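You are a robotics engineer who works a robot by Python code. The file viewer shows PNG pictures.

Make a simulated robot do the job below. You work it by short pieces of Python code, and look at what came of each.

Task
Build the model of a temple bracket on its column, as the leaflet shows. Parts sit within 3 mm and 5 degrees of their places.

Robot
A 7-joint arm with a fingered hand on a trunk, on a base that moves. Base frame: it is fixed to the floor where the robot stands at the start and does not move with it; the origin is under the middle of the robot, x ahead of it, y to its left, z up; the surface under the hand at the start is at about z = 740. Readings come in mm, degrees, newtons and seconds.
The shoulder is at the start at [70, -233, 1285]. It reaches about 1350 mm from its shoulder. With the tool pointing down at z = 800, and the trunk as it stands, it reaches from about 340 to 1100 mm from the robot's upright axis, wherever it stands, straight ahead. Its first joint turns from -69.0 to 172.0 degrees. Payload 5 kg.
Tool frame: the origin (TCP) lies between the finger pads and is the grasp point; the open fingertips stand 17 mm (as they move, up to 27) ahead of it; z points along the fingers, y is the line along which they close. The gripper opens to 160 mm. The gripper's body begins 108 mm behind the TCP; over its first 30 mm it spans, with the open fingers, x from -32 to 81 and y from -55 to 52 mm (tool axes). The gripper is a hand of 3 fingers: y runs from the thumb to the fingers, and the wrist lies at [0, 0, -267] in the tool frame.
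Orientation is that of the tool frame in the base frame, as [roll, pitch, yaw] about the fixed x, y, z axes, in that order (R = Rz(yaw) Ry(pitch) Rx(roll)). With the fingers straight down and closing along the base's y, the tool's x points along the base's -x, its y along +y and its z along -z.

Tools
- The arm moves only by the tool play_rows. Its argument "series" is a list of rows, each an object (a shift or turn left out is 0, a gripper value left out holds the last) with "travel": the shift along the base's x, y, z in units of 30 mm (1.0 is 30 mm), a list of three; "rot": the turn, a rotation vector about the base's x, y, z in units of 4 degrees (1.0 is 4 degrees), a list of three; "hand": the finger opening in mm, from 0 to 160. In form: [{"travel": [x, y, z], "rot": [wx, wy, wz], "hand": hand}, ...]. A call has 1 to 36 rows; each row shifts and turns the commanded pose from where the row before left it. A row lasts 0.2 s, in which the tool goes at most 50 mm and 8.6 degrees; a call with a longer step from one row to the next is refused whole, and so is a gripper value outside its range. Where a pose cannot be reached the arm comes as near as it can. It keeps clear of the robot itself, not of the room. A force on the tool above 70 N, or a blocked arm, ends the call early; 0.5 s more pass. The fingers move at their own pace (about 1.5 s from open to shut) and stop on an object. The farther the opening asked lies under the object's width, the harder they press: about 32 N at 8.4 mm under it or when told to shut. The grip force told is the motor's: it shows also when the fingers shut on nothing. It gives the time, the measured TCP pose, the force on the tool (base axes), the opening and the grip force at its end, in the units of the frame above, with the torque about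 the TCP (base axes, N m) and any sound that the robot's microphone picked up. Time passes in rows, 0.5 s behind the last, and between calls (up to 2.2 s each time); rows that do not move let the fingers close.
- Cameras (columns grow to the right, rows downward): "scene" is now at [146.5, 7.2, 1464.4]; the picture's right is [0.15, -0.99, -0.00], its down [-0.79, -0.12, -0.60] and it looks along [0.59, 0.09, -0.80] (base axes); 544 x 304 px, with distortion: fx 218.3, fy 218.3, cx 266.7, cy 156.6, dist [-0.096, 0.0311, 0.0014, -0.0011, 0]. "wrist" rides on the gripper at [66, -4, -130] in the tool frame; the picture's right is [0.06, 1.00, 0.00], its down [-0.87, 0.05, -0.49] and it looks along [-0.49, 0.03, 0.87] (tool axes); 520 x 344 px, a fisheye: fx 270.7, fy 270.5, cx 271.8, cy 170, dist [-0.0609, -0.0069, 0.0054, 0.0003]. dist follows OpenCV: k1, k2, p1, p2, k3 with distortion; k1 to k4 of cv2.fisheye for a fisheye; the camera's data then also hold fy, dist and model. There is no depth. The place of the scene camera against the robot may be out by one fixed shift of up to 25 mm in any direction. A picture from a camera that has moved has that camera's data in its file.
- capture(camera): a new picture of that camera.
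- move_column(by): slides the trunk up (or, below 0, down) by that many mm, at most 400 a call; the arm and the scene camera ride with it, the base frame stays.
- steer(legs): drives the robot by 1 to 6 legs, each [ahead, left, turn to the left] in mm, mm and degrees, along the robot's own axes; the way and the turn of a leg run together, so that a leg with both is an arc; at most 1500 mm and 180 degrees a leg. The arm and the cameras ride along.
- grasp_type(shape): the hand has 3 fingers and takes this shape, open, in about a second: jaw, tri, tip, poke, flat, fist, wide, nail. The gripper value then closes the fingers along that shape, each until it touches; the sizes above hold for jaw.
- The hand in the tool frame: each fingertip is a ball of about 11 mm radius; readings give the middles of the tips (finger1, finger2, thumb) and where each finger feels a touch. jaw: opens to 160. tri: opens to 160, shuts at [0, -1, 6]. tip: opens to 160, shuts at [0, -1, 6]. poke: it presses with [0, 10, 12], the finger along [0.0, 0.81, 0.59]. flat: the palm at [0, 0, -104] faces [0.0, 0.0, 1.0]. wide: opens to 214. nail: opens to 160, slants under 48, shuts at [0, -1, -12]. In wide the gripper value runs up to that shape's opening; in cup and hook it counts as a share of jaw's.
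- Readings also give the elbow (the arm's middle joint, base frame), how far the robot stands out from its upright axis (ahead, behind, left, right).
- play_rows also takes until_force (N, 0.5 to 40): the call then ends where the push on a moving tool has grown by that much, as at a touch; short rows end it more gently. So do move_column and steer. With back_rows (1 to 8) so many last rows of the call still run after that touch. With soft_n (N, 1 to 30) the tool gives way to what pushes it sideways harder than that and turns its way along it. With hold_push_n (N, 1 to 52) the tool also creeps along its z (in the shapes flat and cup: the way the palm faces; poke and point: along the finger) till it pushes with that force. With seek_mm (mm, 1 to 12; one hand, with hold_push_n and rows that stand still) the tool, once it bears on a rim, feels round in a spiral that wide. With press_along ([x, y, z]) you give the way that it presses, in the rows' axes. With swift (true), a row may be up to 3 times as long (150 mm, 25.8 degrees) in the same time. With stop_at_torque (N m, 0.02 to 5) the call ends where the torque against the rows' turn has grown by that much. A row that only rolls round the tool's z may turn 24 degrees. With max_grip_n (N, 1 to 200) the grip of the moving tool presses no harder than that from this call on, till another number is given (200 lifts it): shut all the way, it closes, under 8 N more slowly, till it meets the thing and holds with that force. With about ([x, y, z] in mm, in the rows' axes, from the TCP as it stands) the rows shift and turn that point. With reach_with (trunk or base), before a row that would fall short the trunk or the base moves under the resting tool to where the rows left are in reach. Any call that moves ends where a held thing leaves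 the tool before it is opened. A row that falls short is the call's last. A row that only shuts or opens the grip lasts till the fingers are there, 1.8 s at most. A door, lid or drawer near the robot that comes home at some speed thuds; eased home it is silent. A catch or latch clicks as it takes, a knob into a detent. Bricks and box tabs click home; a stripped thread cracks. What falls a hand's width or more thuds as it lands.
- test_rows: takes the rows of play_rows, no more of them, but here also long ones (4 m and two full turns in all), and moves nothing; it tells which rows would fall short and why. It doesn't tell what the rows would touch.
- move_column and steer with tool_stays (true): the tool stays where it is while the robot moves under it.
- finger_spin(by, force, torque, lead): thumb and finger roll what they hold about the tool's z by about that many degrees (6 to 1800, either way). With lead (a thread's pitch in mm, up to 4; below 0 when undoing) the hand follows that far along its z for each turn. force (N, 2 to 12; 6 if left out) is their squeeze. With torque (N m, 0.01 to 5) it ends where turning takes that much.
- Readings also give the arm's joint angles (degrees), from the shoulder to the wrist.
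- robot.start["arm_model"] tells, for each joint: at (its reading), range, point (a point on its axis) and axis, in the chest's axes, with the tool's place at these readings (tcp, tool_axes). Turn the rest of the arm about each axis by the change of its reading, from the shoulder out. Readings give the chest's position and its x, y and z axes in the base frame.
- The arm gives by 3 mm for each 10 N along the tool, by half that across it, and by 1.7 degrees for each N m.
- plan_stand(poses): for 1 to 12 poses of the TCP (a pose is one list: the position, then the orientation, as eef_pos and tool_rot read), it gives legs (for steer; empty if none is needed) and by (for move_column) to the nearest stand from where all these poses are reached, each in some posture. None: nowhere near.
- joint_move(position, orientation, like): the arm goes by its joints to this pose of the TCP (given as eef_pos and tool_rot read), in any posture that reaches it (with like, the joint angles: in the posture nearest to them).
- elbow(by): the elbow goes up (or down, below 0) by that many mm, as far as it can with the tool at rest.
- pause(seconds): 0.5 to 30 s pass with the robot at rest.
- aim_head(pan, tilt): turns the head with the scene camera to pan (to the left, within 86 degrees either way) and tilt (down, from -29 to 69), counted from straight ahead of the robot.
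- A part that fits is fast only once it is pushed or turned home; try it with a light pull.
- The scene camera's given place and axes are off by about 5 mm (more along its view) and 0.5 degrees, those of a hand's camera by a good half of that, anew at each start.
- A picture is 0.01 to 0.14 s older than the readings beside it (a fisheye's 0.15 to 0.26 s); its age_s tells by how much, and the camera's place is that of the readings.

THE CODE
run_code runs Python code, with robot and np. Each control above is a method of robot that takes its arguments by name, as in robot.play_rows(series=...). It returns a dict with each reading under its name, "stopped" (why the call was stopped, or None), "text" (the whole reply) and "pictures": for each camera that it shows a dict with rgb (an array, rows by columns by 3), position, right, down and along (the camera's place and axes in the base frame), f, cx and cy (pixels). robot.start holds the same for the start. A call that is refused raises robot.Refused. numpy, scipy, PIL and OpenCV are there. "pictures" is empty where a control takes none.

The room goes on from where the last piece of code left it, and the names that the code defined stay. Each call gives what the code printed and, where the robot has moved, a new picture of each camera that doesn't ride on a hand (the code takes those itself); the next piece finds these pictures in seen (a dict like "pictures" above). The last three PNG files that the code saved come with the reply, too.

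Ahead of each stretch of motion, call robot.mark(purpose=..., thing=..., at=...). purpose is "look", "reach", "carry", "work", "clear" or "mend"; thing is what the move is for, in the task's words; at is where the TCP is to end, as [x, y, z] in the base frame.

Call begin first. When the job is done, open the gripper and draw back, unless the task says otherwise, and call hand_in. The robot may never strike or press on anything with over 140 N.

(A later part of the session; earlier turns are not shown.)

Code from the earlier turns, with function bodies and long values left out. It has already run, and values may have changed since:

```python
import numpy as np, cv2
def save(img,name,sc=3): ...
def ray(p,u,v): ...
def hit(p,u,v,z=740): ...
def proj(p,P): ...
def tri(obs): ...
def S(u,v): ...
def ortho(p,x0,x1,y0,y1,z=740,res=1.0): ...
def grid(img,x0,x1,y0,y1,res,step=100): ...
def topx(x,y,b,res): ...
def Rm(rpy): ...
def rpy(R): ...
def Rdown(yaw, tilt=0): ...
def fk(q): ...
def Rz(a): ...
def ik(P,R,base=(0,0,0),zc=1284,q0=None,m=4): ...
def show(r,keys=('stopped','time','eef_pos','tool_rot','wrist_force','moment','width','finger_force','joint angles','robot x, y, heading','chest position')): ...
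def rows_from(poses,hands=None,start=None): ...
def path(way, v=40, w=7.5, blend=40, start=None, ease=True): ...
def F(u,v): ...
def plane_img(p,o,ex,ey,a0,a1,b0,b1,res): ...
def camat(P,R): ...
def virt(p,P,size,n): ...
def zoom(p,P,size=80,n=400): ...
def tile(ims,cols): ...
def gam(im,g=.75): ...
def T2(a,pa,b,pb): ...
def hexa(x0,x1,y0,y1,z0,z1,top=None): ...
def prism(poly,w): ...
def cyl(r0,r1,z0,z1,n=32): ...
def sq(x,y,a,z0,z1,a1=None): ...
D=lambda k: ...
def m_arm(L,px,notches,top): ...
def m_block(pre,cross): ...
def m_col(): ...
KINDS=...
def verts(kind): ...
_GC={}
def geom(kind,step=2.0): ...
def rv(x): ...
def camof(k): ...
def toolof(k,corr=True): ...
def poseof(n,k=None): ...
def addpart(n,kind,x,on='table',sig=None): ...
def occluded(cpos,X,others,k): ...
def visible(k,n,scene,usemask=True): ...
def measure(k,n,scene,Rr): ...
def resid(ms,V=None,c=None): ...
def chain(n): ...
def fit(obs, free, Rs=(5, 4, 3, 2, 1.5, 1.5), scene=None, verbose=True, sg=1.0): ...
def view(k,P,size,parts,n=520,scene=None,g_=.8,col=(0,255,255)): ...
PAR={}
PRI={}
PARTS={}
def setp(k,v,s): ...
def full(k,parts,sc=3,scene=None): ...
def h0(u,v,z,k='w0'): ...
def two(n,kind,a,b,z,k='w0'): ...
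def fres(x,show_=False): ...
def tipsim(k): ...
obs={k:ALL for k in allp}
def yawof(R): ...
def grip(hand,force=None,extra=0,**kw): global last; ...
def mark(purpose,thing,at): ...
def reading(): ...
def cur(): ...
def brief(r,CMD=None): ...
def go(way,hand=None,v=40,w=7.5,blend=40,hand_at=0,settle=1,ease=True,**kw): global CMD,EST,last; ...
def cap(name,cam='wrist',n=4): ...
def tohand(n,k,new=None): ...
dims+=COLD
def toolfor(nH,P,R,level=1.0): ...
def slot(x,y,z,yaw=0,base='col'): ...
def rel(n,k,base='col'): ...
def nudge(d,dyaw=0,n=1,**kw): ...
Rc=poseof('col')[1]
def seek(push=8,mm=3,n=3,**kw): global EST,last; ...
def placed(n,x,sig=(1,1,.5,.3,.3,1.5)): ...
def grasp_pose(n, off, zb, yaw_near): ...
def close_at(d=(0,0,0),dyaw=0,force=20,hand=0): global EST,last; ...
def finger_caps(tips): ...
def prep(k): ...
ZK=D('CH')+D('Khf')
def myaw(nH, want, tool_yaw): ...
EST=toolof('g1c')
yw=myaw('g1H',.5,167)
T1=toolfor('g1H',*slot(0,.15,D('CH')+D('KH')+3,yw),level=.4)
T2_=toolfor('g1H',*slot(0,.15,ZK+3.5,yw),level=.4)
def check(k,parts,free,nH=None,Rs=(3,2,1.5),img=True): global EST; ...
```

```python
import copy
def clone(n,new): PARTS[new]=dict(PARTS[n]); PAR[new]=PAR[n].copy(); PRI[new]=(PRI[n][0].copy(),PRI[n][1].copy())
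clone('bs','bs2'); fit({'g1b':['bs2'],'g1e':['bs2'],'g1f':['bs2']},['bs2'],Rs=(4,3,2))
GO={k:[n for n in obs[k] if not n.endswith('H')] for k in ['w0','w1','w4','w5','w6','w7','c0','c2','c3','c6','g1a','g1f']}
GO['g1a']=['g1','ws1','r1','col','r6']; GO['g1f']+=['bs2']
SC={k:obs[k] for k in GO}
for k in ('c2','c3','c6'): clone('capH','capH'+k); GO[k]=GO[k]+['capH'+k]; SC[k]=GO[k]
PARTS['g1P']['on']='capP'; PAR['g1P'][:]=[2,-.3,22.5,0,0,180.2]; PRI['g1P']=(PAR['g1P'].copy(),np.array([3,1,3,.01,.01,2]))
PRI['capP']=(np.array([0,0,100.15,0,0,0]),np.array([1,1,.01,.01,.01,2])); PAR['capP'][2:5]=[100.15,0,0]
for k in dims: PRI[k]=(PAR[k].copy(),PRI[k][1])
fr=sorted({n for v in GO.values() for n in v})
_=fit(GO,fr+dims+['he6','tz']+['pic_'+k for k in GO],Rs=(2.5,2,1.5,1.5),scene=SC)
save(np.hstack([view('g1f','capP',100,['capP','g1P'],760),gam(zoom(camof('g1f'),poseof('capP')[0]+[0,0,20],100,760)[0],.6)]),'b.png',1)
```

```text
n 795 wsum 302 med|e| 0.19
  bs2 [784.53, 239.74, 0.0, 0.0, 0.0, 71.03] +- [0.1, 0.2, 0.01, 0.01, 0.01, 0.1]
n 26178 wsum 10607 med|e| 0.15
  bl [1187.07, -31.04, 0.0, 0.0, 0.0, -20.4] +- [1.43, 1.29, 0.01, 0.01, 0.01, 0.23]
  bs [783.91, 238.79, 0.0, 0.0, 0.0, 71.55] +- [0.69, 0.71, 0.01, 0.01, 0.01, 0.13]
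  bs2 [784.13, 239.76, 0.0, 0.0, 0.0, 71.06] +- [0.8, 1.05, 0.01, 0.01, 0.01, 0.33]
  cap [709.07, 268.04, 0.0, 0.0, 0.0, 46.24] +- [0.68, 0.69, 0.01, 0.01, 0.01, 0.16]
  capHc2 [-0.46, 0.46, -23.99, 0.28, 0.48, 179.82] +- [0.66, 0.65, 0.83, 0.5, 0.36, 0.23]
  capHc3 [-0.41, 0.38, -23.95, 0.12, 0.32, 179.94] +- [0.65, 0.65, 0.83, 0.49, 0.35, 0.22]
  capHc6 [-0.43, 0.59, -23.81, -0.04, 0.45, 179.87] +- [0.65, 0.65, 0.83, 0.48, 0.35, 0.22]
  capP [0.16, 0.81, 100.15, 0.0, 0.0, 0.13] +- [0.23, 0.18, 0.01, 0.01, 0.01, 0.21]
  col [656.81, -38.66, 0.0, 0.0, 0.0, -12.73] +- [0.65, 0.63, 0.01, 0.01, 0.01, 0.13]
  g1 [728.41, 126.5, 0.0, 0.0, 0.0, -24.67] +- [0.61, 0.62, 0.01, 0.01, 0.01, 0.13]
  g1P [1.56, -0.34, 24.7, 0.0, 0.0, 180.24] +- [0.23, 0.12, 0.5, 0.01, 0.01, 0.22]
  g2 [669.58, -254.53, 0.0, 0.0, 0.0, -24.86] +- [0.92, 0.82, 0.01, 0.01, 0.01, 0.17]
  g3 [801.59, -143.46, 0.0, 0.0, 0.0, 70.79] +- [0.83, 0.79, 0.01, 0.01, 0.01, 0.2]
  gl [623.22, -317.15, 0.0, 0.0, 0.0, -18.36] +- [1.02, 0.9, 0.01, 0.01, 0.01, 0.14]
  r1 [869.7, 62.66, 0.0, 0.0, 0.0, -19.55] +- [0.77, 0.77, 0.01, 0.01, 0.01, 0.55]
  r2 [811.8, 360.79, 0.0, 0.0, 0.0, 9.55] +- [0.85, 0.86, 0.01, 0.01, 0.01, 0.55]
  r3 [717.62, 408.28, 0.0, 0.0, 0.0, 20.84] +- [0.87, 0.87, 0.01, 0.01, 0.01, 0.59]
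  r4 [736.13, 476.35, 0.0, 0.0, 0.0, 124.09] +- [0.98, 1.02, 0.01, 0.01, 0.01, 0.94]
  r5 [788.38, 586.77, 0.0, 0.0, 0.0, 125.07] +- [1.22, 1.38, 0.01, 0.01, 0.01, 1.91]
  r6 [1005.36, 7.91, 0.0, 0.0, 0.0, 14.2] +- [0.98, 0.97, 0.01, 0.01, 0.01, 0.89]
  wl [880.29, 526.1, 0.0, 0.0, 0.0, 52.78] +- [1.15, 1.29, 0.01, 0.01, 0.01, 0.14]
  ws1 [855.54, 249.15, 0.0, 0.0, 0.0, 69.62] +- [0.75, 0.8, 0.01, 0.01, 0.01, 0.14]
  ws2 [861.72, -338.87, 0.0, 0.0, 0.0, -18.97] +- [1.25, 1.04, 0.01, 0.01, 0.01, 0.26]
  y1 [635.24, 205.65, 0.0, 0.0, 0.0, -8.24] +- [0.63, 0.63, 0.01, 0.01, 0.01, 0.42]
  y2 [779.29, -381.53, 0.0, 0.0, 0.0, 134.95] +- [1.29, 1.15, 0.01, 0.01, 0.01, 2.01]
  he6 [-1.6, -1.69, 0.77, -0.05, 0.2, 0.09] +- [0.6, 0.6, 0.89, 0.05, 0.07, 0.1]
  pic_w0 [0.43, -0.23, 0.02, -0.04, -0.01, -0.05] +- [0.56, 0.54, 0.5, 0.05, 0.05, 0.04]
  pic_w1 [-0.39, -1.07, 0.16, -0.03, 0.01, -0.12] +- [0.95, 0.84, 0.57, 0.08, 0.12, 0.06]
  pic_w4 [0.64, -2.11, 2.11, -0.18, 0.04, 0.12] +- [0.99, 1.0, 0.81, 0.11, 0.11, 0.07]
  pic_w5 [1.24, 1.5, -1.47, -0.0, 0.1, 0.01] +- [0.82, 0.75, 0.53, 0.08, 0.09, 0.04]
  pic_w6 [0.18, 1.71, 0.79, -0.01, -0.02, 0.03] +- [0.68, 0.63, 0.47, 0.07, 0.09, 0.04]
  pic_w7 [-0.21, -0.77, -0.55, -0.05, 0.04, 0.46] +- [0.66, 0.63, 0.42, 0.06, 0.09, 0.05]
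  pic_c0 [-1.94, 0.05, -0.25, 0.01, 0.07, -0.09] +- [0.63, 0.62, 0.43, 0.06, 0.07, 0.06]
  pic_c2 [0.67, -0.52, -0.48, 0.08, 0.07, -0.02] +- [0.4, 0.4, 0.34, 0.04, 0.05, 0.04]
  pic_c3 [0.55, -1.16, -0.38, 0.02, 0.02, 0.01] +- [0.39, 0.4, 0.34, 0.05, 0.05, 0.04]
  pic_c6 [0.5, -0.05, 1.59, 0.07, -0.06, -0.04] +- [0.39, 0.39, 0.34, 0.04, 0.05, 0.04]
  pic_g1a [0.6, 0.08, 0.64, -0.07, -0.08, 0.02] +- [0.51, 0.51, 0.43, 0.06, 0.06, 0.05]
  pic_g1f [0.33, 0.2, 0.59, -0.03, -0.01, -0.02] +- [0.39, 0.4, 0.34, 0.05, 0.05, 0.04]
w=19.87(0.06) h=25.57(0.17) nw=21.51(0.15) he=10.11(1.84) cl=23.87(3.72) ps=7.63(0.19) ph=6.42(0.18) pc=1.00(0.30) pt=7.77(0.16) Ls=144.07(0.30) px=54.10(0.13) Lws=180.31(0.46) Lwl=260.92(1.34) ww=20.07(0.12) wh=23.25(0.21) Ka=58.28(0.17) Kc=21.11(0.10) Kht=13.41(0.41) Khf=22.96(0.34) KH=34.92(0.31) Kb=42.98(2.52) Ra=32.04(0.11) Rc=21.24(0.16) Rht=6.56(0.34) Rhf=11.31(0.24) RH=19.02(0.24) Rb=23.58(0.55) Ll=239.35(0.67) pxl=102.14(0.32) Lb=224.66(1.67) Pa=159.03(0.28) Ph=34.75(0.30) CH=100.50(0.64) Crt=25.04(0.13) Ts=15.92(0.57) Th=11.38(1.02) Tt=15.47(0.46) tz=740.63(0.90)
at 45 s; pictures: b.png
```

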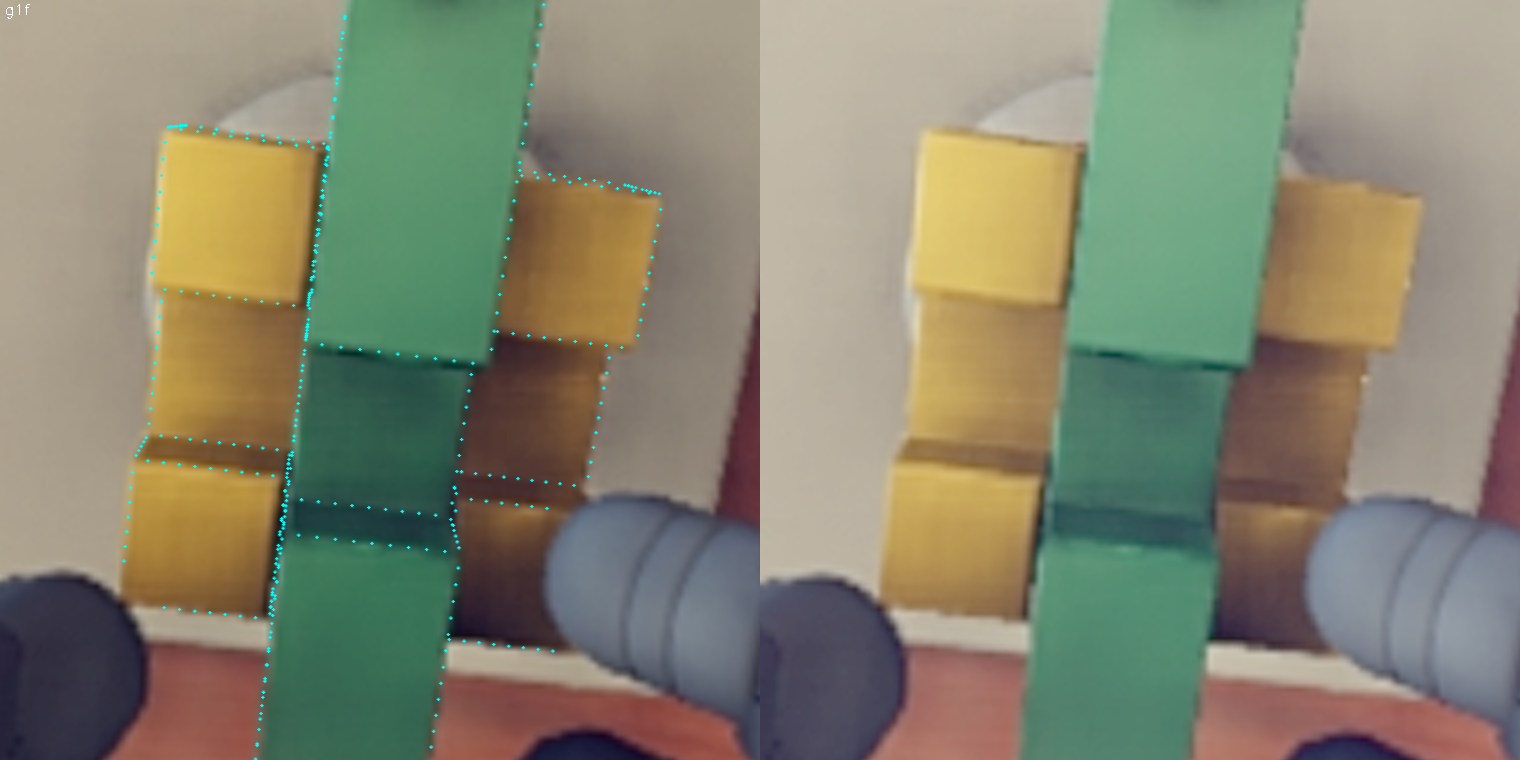

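```python
EST=toolof('g1f'); Rc=poseof('col')[1]; Pc=poseof('col')[0]
def C(x,y,z): return Pc+Rc@np.array([x,y,z],float)
def inC(P): return Rc.T@(np.array(P)-Pc)
P,R=EST; th=np.array([.3,-32.5,4.6]); print(inC(P),inC(P+R@th))
def tip_at(X,th,R): return X-R@th
ztop=100.15+24.5+25.6
tgt=tip_at(C(86.5,.5,ztop-5),th,R); mark('mend','short green arm (step 3)',tgt)
go([(P+Rc@[25,0,3],R),(tip_at(C(96,-30,ztop),th,R),R),(tip_at(C(96,-3,ztop-5),th,R),R),(tgt,R)],v=22,blend=8)
check('g1g',['g1P','capP','col','g2','gl','g3','r6','y1','bl'],['g1P'],Rs=(4,3,2,1.5))
print('thumb',inC(EST[0]+EST[1]@th))
```

```text
[ 30.62   0.48 153.04] [ 32.29 -31.94 148.18]
t=47.3 stop=None read=[746.7 -24.5 892.6] yaw=170.72 tilt=[0.27, 0.42] F=[1.0, 0.6, 0.4] M=[-0.01, -0.02, -0.01] w=39.4 grip=0.0 err=[-0.1  0.8  1.9] [0.02, 0.01, 0.01]
n 1678 wsum 778 med|e| 0.17
  g1P [2.89, -0.82, 21.68, 0.0, 0.0, 180.05] +- [0.21, 0.21, 0.67, 0.01, 0.01, 0.23]
  pic_g1g [1.5, -0.19, -1.31, -0.0, 0.05, -0.04] +- [0.18, 0.19, 0.19, 0.04, 0.04, 0.03]
thumb [ 86.61   0.93 145.94]
at 47 s; pictures: scene, a.png
```

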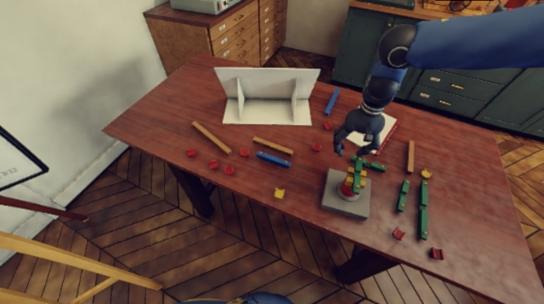

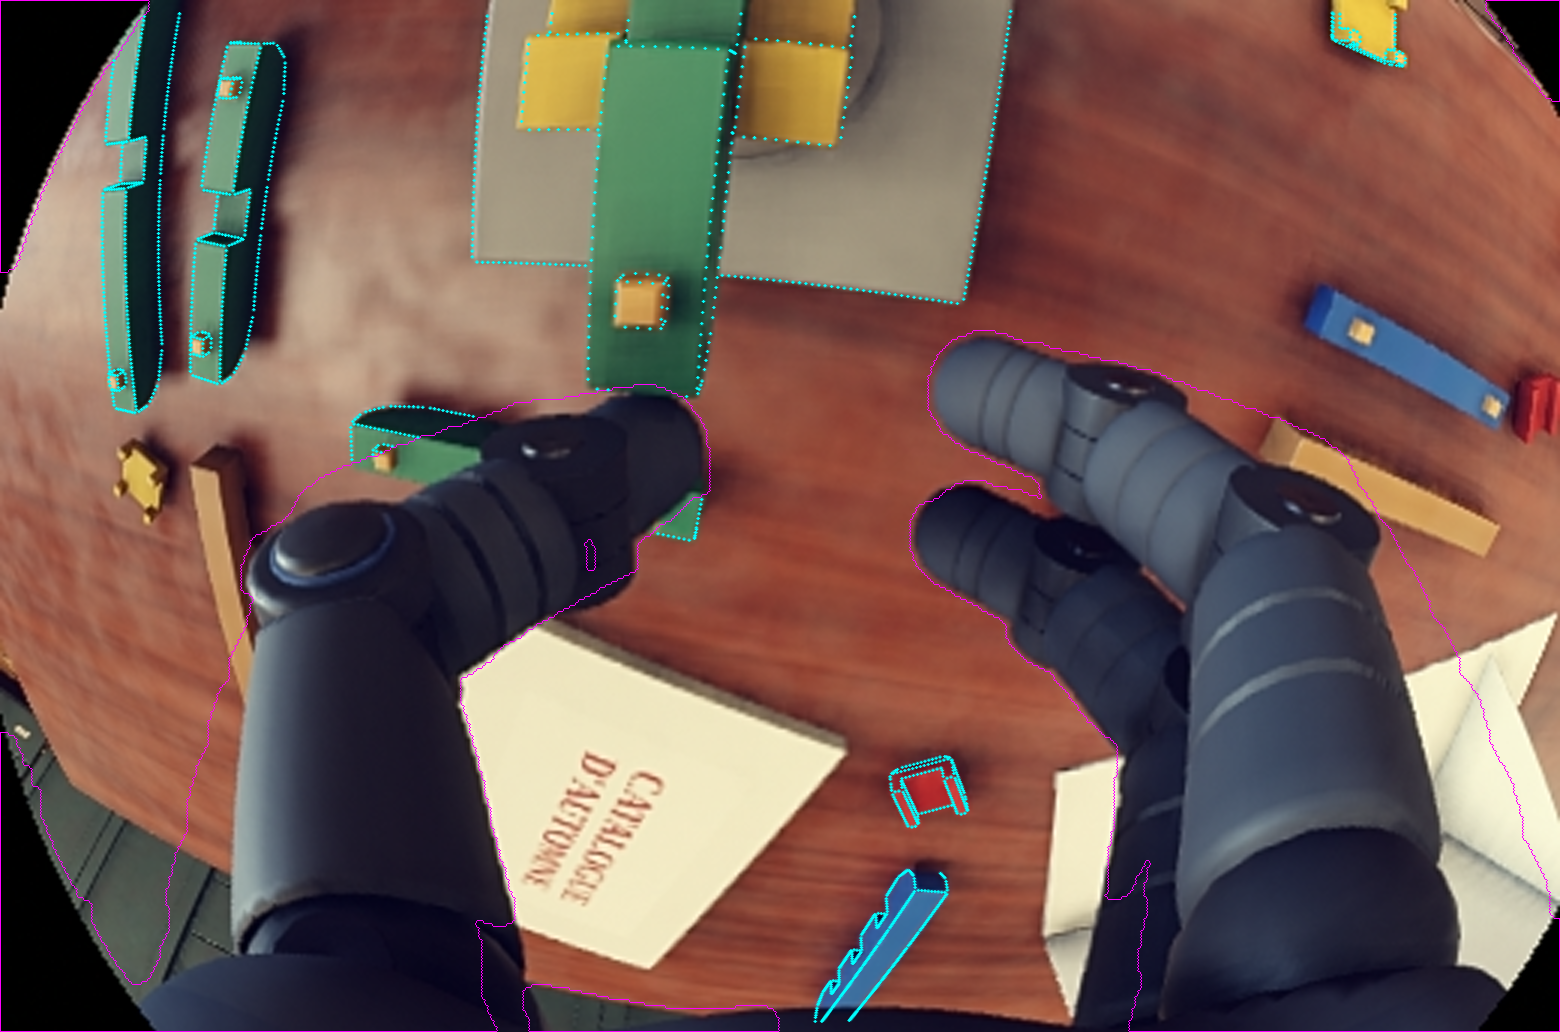

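```python
_=fit({k:obs[k] for k in ('g1f','g1g')},['g1P','capP','pic_g1f','pic_g1g'],Rs=(2,1.5,1.5))
save(np.hstack([view('g1g',C(25,0,140),70,['capP','g1P'],760),gam(zoom(camof('g1g'),C(25,0,140),70,760)[0],.7)]),'b.png',1)
```

```text
n 3805 wsum 1881 med|e| 0.18
  g1P [1.81, 0.07, 24.19, 0.0, 0.0, 180.71] +- [0.17, 0.09, 0.35, 0.01, 0.01, 0.19]
  capP [0.2, 0.3, 100.15, 0.0, 0.0, -0.38] +- [0.14, 0.13, 0.01, 0.01, 0.01, 0.18]
  pic_g1f [0.38, 0.01, 0.57, -0.01, -0.01, -0.02] +- [0.2, 0.19, 0.14, 0.03, 0.04, 0.02]
  pic_g1g [1.49, -0.27, -1.28, 0.01, 0.05, -0.03] +- [0.2, 0.19, 0.18, 0.04, 0.04, 0.03]
at 47 s; pictures: b.png
```

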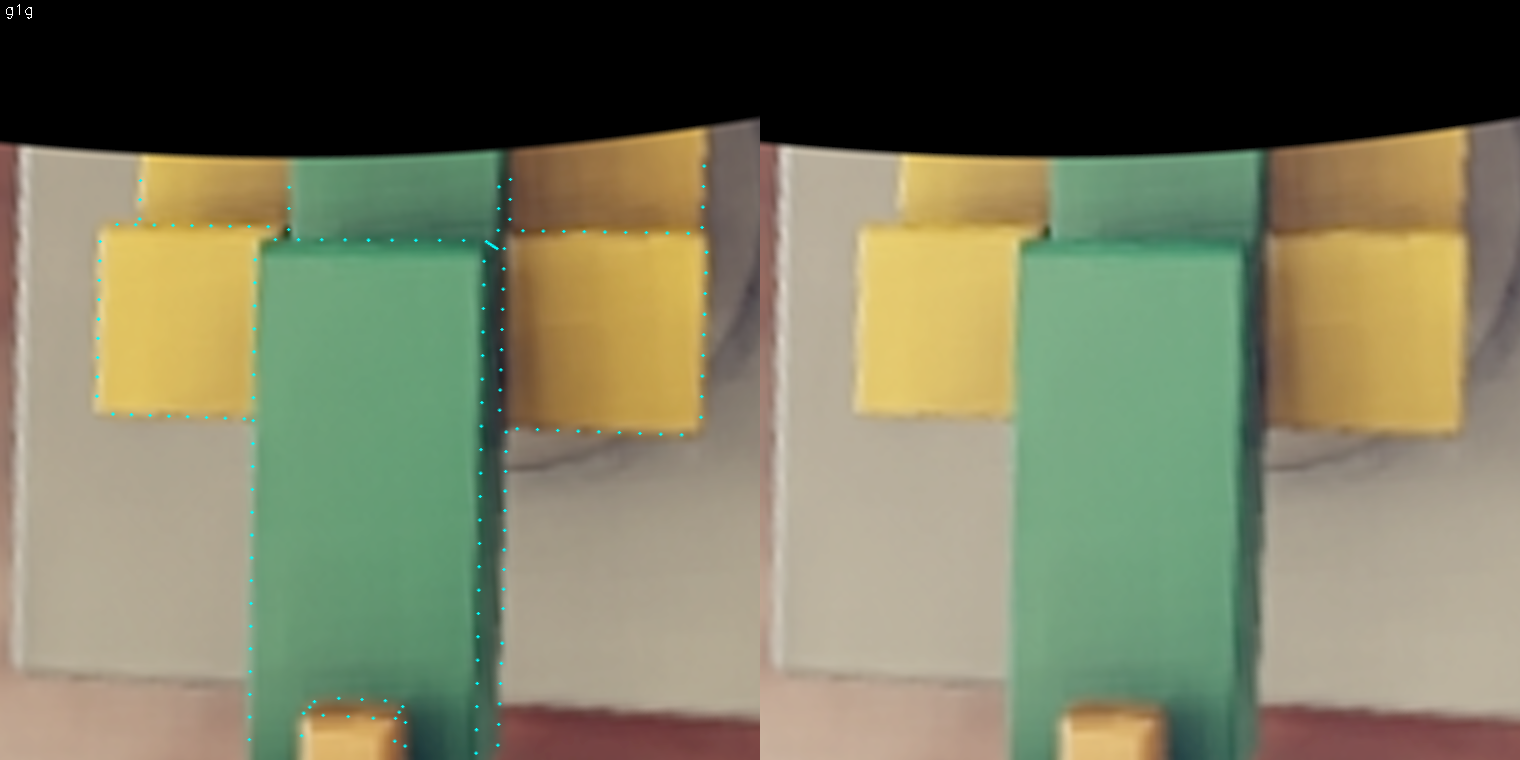

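```python
EST=toolof('g1g')
nudge(Rc@[-2.7,0,0],n=2,until_force=4)
PRI['g1P']=(PAR['g1P'].copy(),np.array([3,1,.01,.01,.01,2])); PAR['g1P'][0]-=1
check('g1h',obs['g1g'],['g1P'],Rs=(4,3,2,1.5),img=False)
print('thumb',inC(EST[0]+EST[1]@th))
save(np.hstack([view('g1h',C(40,0,140),100,['capP','g1P'],760),gam(zoom(camof('g1h'),C(25,0,140),70,760)[0],.7)]),'b.png',1)
```

```text
t=48.1 stop=None read=[744.3 -23.4 891. ] yaw=170.74 tilt=[0.23, 0.49] F=[-0.4, -0.3, -0.2] M=[-0.01, -0.03, 0.01] w=39.4 grip=0.1 err=[-0.   0.9 -0.4] [0.12, 0.07, 0.04]
n 1679 wsum 773 med|e| 0.18
  g1P [2.06, -0.18, 24.19, 0.0, 0.0, 180.59] +- [0.2, 0.19, 0.01, 0.01, 0.01, 0.24]
  pic_g1h [0.97, -0.06, 0.46, -0.07, -0.01, -0.06] +- [0.17, 0.17, 0.17, 0.04, 0.04, 0.03]
thumb [ 84.31   1.87 146.05]
at 48 s; pictures: scene, b.png
```

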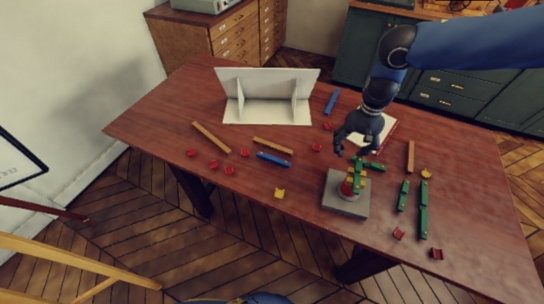

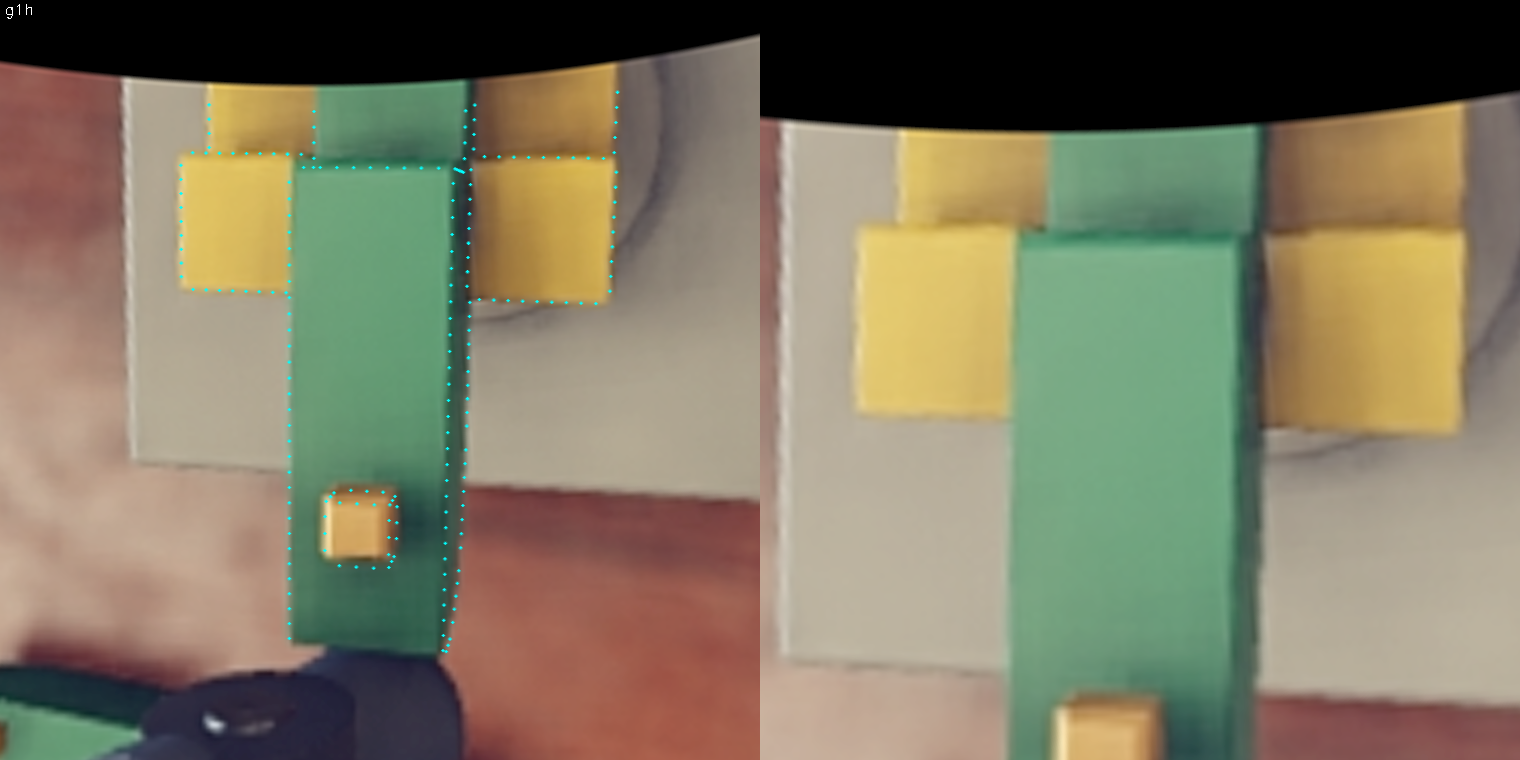

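```python
src3=r'''
def m_arm(L,px,notches,top):
    w,h,nw,c=D('w'),D('h'),D('nw'),D('nc'); out=[]; he=D('he'); cl=D('cl'); xo=notches[-1]+nw/2
    for s in (1,-1):
        mid=[(s*(L/2-cl),0),(s*(L/2-cl*.3),(h-he)*.36),(s*L/2,h-he),(s*L/2,h)]
        poly=[(s*xo,0)]+mid+[(s*(xo+c),h),(s*xo,h-c)] if top else [(s*(xo+c),0)]+mid+[(s*xo,h),(s*xo,c)]
        out.append((prism(poly,w),'arm'))
        if px: out.append((sq(s*px,0,D('ps'),h,h+D('ph')),'peg'))
    for x in notches: out.append((hexa(x-nw/2,x+nw/2,-w/2,w/2,*((0,h/2) if top else (h/2,h))),''))
    for a,b in zip(notches[:-1],notches[1:]):
        a+=nw/2; b-=nw/2; out.append((prism([(a+c,0),(b-c,0),(b,c),(b,h),(a,h),(a,c)],w),''))
    return out
def m_block(pre,cross):
    a,c,ht,hf,H,b,ch=[D(pre+k) for k in ('a','c','ht','hf','H','b','ch')]
    out=[(sq(0,0,b,0,ht,a),'taper'),(sq(0,0,a,ht,hf),'')]
    for s in (1,-1):
        y0,y1=sorted((s*c/2,s*a/2)); b0,b1=sorted((s*(c/2+ch),s*a/2))
        for t in ((1,-1) if cross else (0,)):
            x0,x1=sorted((t*c/2,t*a/2)) if t else (-a/2,a/2); a0,a1=sorted((t*(c/2+ch),t*a/2)) if t else (x0,x1)
            out.append((hexa(x0,x1,y0,y1,hf,H-ch),'')); out.append((hexa(x0,x1,y0,y1,H-ch,H,(a0,a1,b0,b1)),''))
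    return out
'''
exec(src3); _GC.clear()
setp('nc',1.2,.4); setp('Kch',.6,.4); setp('Rch',.6,.4); setp('nw',21.1,.4); setp('h',26,.5)
for k in ('gs','bs','gl','bl'): KINDS[k]=(KINDS[k][0],[d for d in KINDS[k][1] if d not in('pc','pt')]+['nc'])
KINDS['cap'][1].append('Kch'); KINDS['red'][1].append('Rch'); KINDS['yel'][1].append('Rch')
dims=[d for d in dims if d not in('pc','pt')]+['nc','Kch','Rch']
GO['g1g']=obs['g1g']; SC['g1g']=obs['g1g']; PAR['g1P'][:3]=[2,0,23.8]; PRI['g1P']=(PAR['g1P'].copy(),np.array([3,1,3,.01,.01,2]))
for k in dims: PRI[k]=(PAR[k].copy(),PRI[k][1])
import io,contextlib
def qfit(*a,keep=(),**kw):
    b=io.StringIO()
    with contextlib.redirect_stdout(b): fit(*a,**kw)
    for l in b.getvalue().split('\n'):
        if l and (not l.startswith('  ') or l.split()[0] in keep): print(l)
qfit(GO,fr+dims+['he6','tz']+['pic_'+k for k in GO],Rs=(2,1.5,1.5,1.5),scene=SC,keep=('he6','g1P','capP','col'))
clone('g1P','g1Q'); PAR['g1Q'][0]-=1; PRI['g1Q']=(PAR['g1Q'].copy(),np.array([3,1,.01,.01,.01,2]))
ob=['g1Q']+obs['g1g'][1:]; _=fit({'g1h':ob},['g1Q','pic_g1h'],Rs=(2,1.5,1.5))
save(np.hstack([view('g1h',C(40,0,140),100,['capP','g1Q'],760),view('c6','capHc6',80,['capHc6'],760)]),'b.png',1)
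```

```text
n 30699 wsum 11592 med|e| 0.15
  capP [0.2, 0.25, 100.15, 0.0, 0.0, -0.18] +- [0.18, 0.15, 0.01, 0.01, 0.01, 0.21]
  col [656.76, -38.67, 0.0, 0.0, 0.0, -12.73] +- [0.64, 0.62, 0.01, 0.01, 0.01, 0.12]
  g1P [1.95, 0.14, 24.1, 0.0, 0.0, 180.48] +- [0.22, 0.1, 0.42, 0.01, 0.01, 0.22]
  he6 [-1.51, -1.68, 0.68, -0.08, 0.19, 0.1] +- [0.59, 0.6, 0.88, 0.05, 0.06, 0.1]
w=19.82(0.06) h=25.71(0.15) nw=21.04(0.20) he=10.16(1.83) cl=23.90(3.70) ps=7.63(0.11) ph=6.54(0.17) Ls=143.99(0.29) px=54.09(0.12) Lws=180.30(0.45) Lwl=261.01(1.33) ww=20.06(0.12) wh=23.36(0.21) Ka=58.18(0.16) Kc=20.98(0.12) Kht=13.55(0.39) Khf=23.32(0.32) KH=35.31(0.29) Kb=42.63(2.91) Ra=32.05(0.11) Rc=21.25(0.19) Rht=6.67(0.33) Rhf=11.45(0.23) RH=19.27(0.23) Rb=23.36(0.52) Ll=239.31(0.64) pxl=102.07(0.30) Lb=224.51(1.50) Pa=158.99(0.27) Ph=34.88(0.28) CH=100.61(0.63) Crt=25.04(0.13) Ts=15.82(0.55) Th=11.49(1.01) Tt=15.43(0.45) nc=0.61(0.18) Kch=0.35(0.10) Rch=0.36(0.13) tz=740.61(0.89)
n 1838 wsum 772 med|e| 0.18
  g1Q [1.05, -0.08, 24.1, 0.0, 0.0, 180.33] +- [0.24, 0.19, 0.01, 0.01, 0.01, 0.23]
  pic_g1h [1.04, -0.05, 0.4, -0.08, -0.0, -0.05] +- [0.18, 0.18, 0.17, 0.04, 0.04, 0.03]
at 48 s; pictures: b.png
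```

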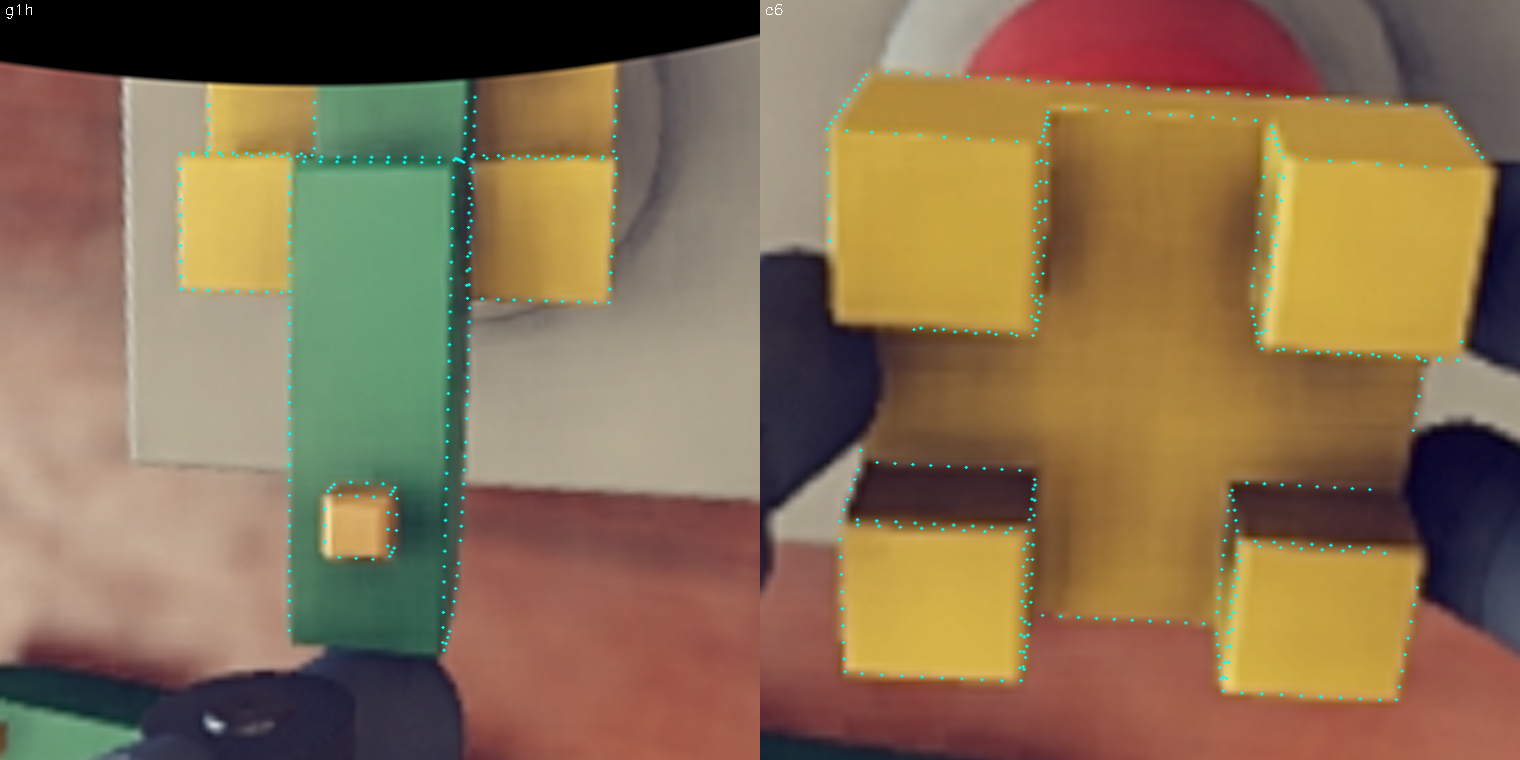

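```python
setp('nc',1.2,.01); setp('Kch',.7,.01); setp('Rch',.7,.01); dims=[d for d in dims if d not in('nc','Kch','Rch')]
EST=toolof('g1h')
nudge(Rc@[-1.0,0,0],n=1,until_force=4)
PAR['g1Q'][0]-=1
check('g1i',ob,['g1Q'],Rs=(2,1.5,1.5),img=False)
print('thumb',inC(EST[0]+EST[1]@th))
save(np.hstack([view('g1i',C(40,0,140),100,['capP','g1Q'],760),gam(zoom(camof('g1i'),C(25,0,140),70,760)[0],.7)]),'b.png',1)
```

```text
t=48.7 stop=None read=[743.1 -24.  892.1] yaw=170.68 tilt=[0.25, 0.41] F=[0.0, -0.4, -0.5] M=[-0.02, -0.02, -0.01] w=39.4 grip=0.1 err=[-0.9 -0.8  0.6] [-0.01, 0.04, -0.06]
n 1836 wsum 763 med|e| 0.17
  g1Q [-0.11, 0.31, 24.1, 0.0, 0.0, 179.91] +- [0.19, 0.18, 0.01, 0.01, 0.01, 0.22]
  pic_g1i [0.45, -0.21, -0.92, 0.05, 0.03, 0.06] +- [0.18, 0.16, 0.16, 0.03, 0.04, 0.03]
thumb [ 83.27   1.78 145.69]
at 49 s; pictures: scene, b.png
```

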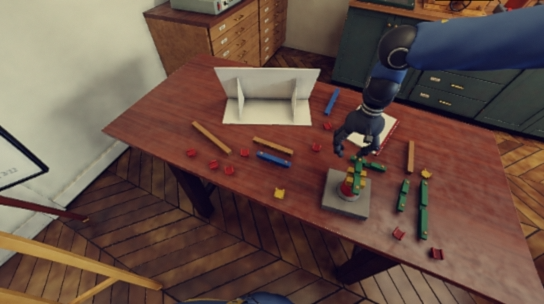

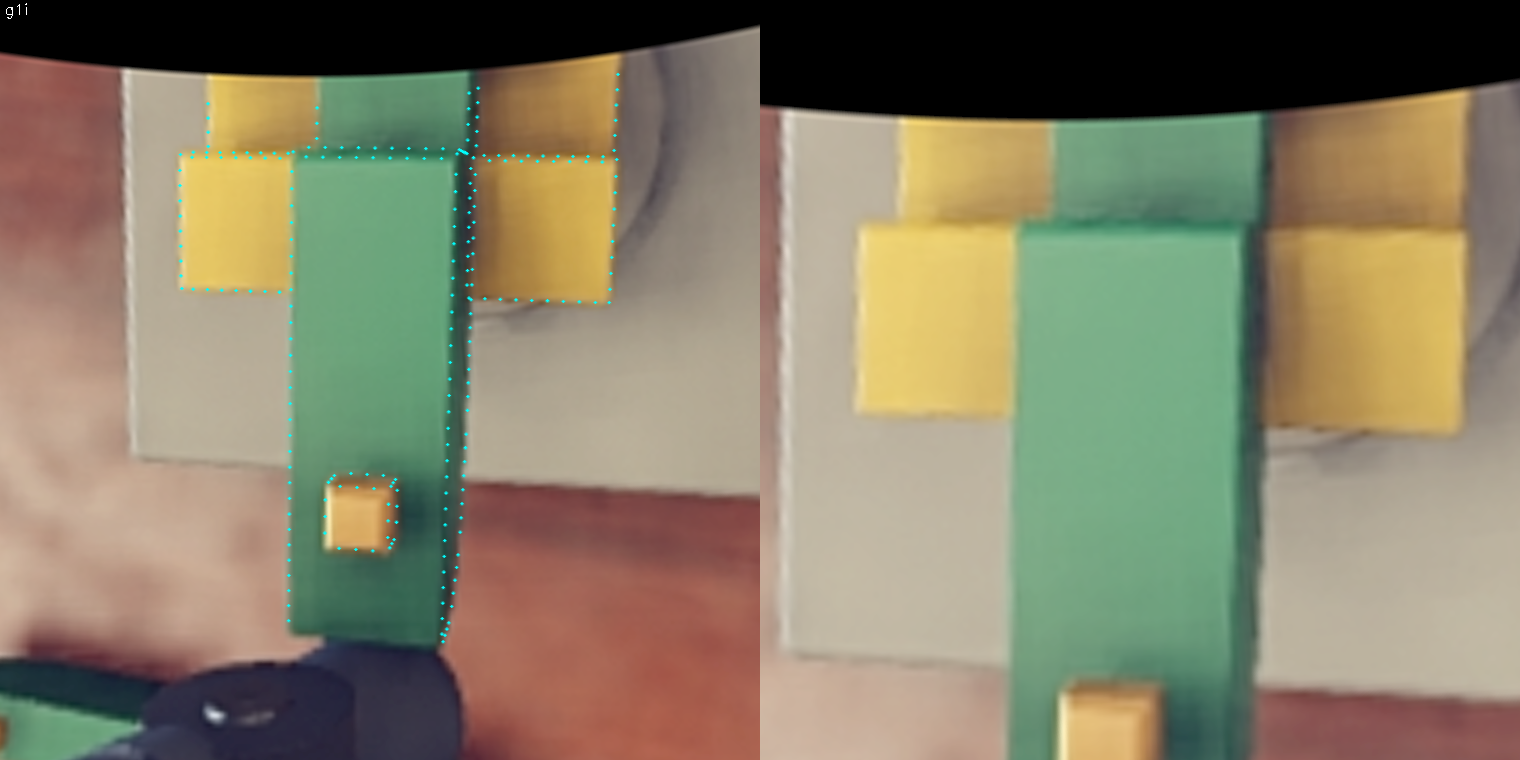

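```python
EST=toolof('g1i'); P,R=EST
G=grasp_pose('bs2',50,20.8,251); print(G[0],yawof(G[1])); mark('reach','short blue arm (step 4)',G[0])
go([(P+Rc@[14,0,4],R),(P+Rc@[22,40,35],Rdown(178)),((G[0][0]-5,G[0][1]-30,880),Rdown(245)),(G[0]+[0,0,45],G[1]),G],hand=35,hand_at=3,blend=30)
check('bsa',['bs2','ws1','r2','r3','r4','wl'],['bs2'],Rs=(4,3,2,1.5)); tohand('bs2','bsa','bsH')
```

```text
[800.4  286.9  767.01] 251.03446712595633
t=52.4 stop=None read=[800.1 286.4 768.1] yaw=250.98 tilt=[-0.0, 0.16] F=[0.3, 0.3, 0.7] M=[0.02, -0.04, 0.04] w=35.5 grip=0.1 err=[-0.3 -0.5  1.1] [0.16, 0.0, -0.05]
n 694 wsum 441 med|e| 0.17
  bs2 [784.34, 239.26, 0.0, 0.0, 0.0, 70.89] +- [0.19, 0.25, 0.01, 0.01, 0.01, 0.13]
  pic_bsa [0.67, -0.16, -0.88, -0.01, 0.04, 0.02] +- [0.27, 0.27, 0.28, 0.06, 0.07, 0.05]
in hand [ 48.98   0.61 -26.63   0.05  -0.08 179.9 ]
at 52 s; pictures: scene, a.png
```

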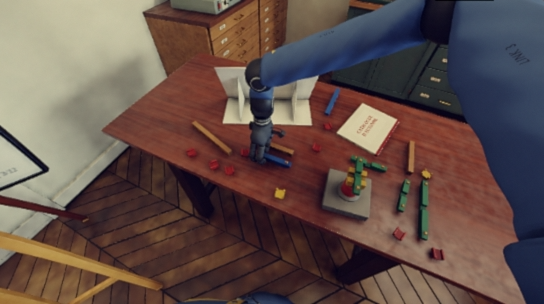

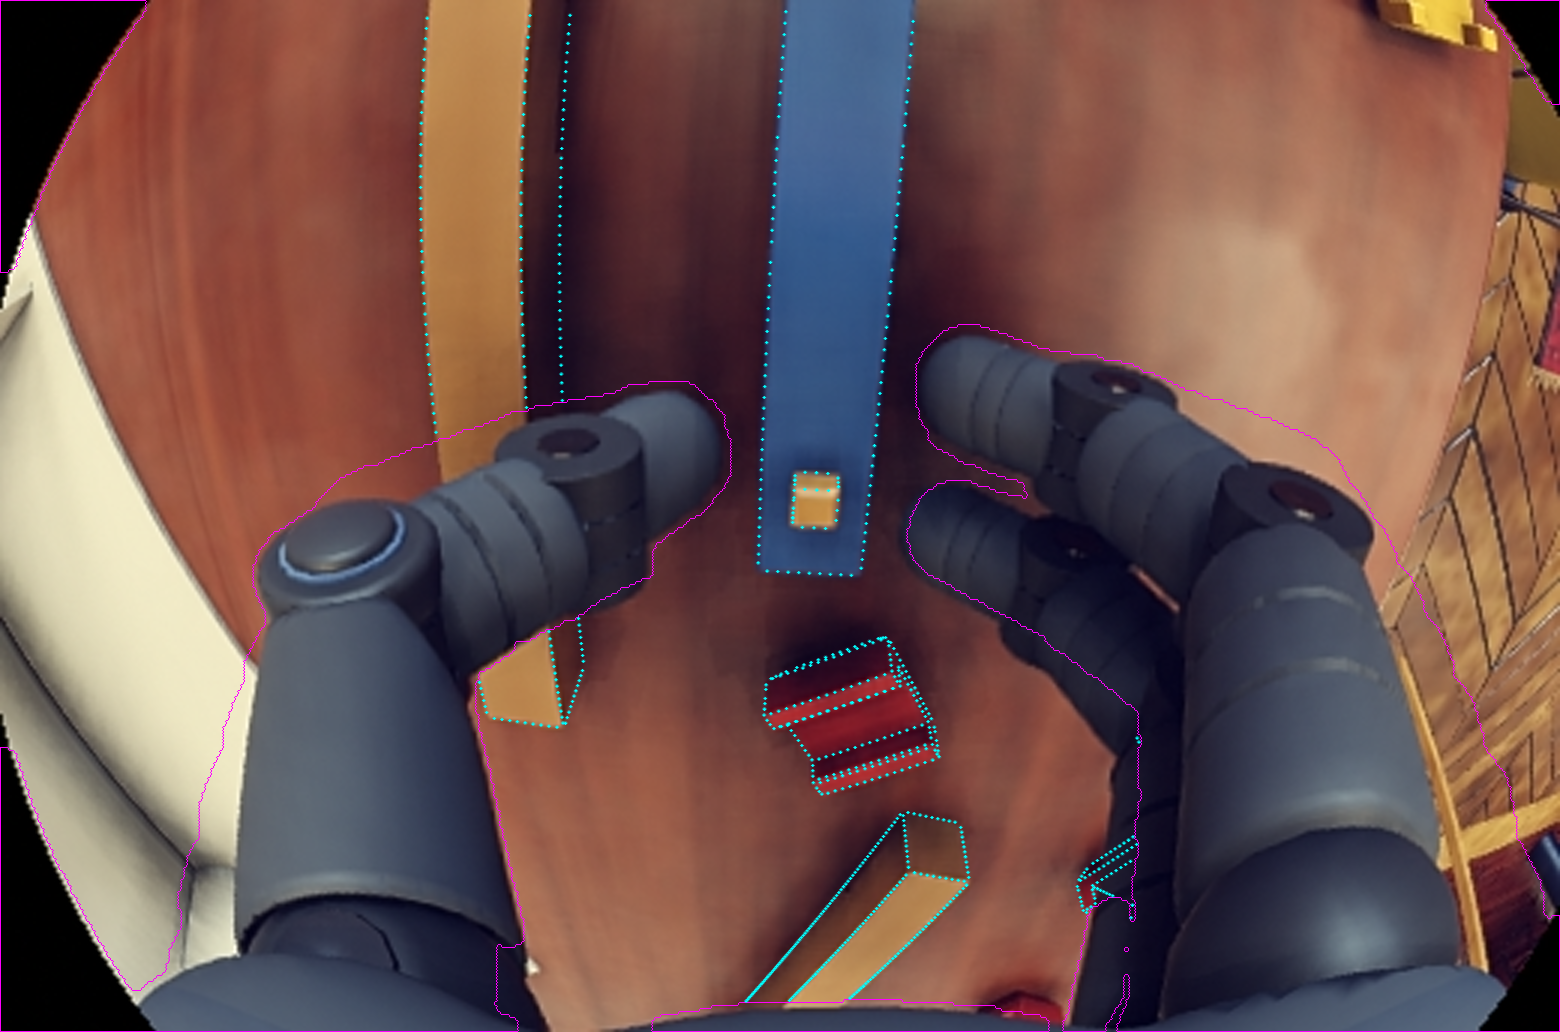

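```python
close_at()
PRI['bsH']=(PAR['bsH'].copy(),np.array([1,2,.4,1,.5,4]))
check('bsb',['bsH','ws1','r2','r3','wl'],['bsH'],Rs=(4,3,2,1.5),img=False)
ZK=100.15+24.1
yw=myaw('bsH',90-.2,257)
T=toolfor('bsH',*slot(.15,.45,ZK+19,yw),level=0); print(T[0],yawof(T[1]))
P,R=cur(); mark('carry','short blue arm (step 4)',T[0]-[0,0,19])
go([(P+[0,0,130],R),((P[0]-40,P[1]-90,T[0][2]+35),T[1]),(T[0]+[0,0,32],T[1]),T],blend=40,v=35)
PRI['bsH']=(PAR['bsH'].copy(),np.array([1,2,1,1.5,1.5,2]))
PRI['g1Q']=(PAR['g1Q'].copy(),np.array([.4,.5,.01,.01,.01,.5])); PRI['capP']=(PAR['capP'].copy(),np.array([.4,.4,.01,.01,.01,.5]))
check('bsc',['bsH','g1Q','capP','col','g3','r6','y1','r1','ws1','r2','r3'],['bsH','g1Q','capP'],'bsH',Rs=(4,3,2,1.5))
```

```text
t=53.7 stop=None read=[800.4 286.2 768. ] yaw=250.97 tilt=[0.0, 0.17] F=[0.4, 1.0, 0.1] M=[0.01, 0.01, -0.01] w=18.3 grip=19.6
  > mean force: [0.16, 0.23, -0.04]
  > touch: [[15.4, 10.2, 6.4], [-14.6, 9.1, 6.7], [-0.4, -10.1, 4.0]]
  tips [[15.4, 19.4, 6.0], [-15.1, 18.2, 6.7], [-0.1, -20.2, 4.5]]
n 635 wsum 395 med|e| 0.16
  bsH [48.68, 0.8, -26.84, 0.05, -0.01, 178.91] +- [0.29, 0.39, 0.36, 0.86, 0.43, 0.13]
  pic_bsb [-0.08, -0.05, -0.53, -0.04, 0.05, 0.05] +- [0.28, 0.29, 0.3, 0.06, 0.07, 0.06]
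[666.21   9.54 910.69] 258.15375511818513
t=57.4 stop=None read=[667.3   9.5 911.7] yaw=258.24 tilt=[0.25, 0.09] F=[0.4, 0.8, -0.5] M=[0.02, 0.0, -0.04] w=17.3 grip=19.4 err=[ 1.1 -0.1  1. ] [0.09, -0.25, 0.09]
  > touch: [[14.2, 10.7, 4.9], [-15.5, 9.4, 6.1], [-0.5, -10.8, 4.8]]
n 1877 wsum 703 med|e| 0.19
  bsH [48.4, -0.27, -26.61, 0.58, 0.86, 178.31] +- [0.41, 0.54, 0.65, 1.2, 0.73, 0.14]
  g1Q [-0.48, 0.44, 24.1, 0.0, 0.0, 179.96] +- [0.15, 0.16, 0.01, 0.01, 0.01, 0.22]
  capP [-0.04, 0.09, 100.15, 0.0, 0.0, -0.36] +- [0.18, 0.21, 0.01, 0.01, 0.01, 0.2]
  pic_bsc [-1.57, -0.04, 0.39, 0.04, 0.12, -0.03] +- [0.3, 0.29, 0.18, 0.05, 0.05, 0.03]
rel [ -0.9    0.41 144.49   0.96  -0.7   89.3 ]
at 57 s; pictures: scene, a.png
```

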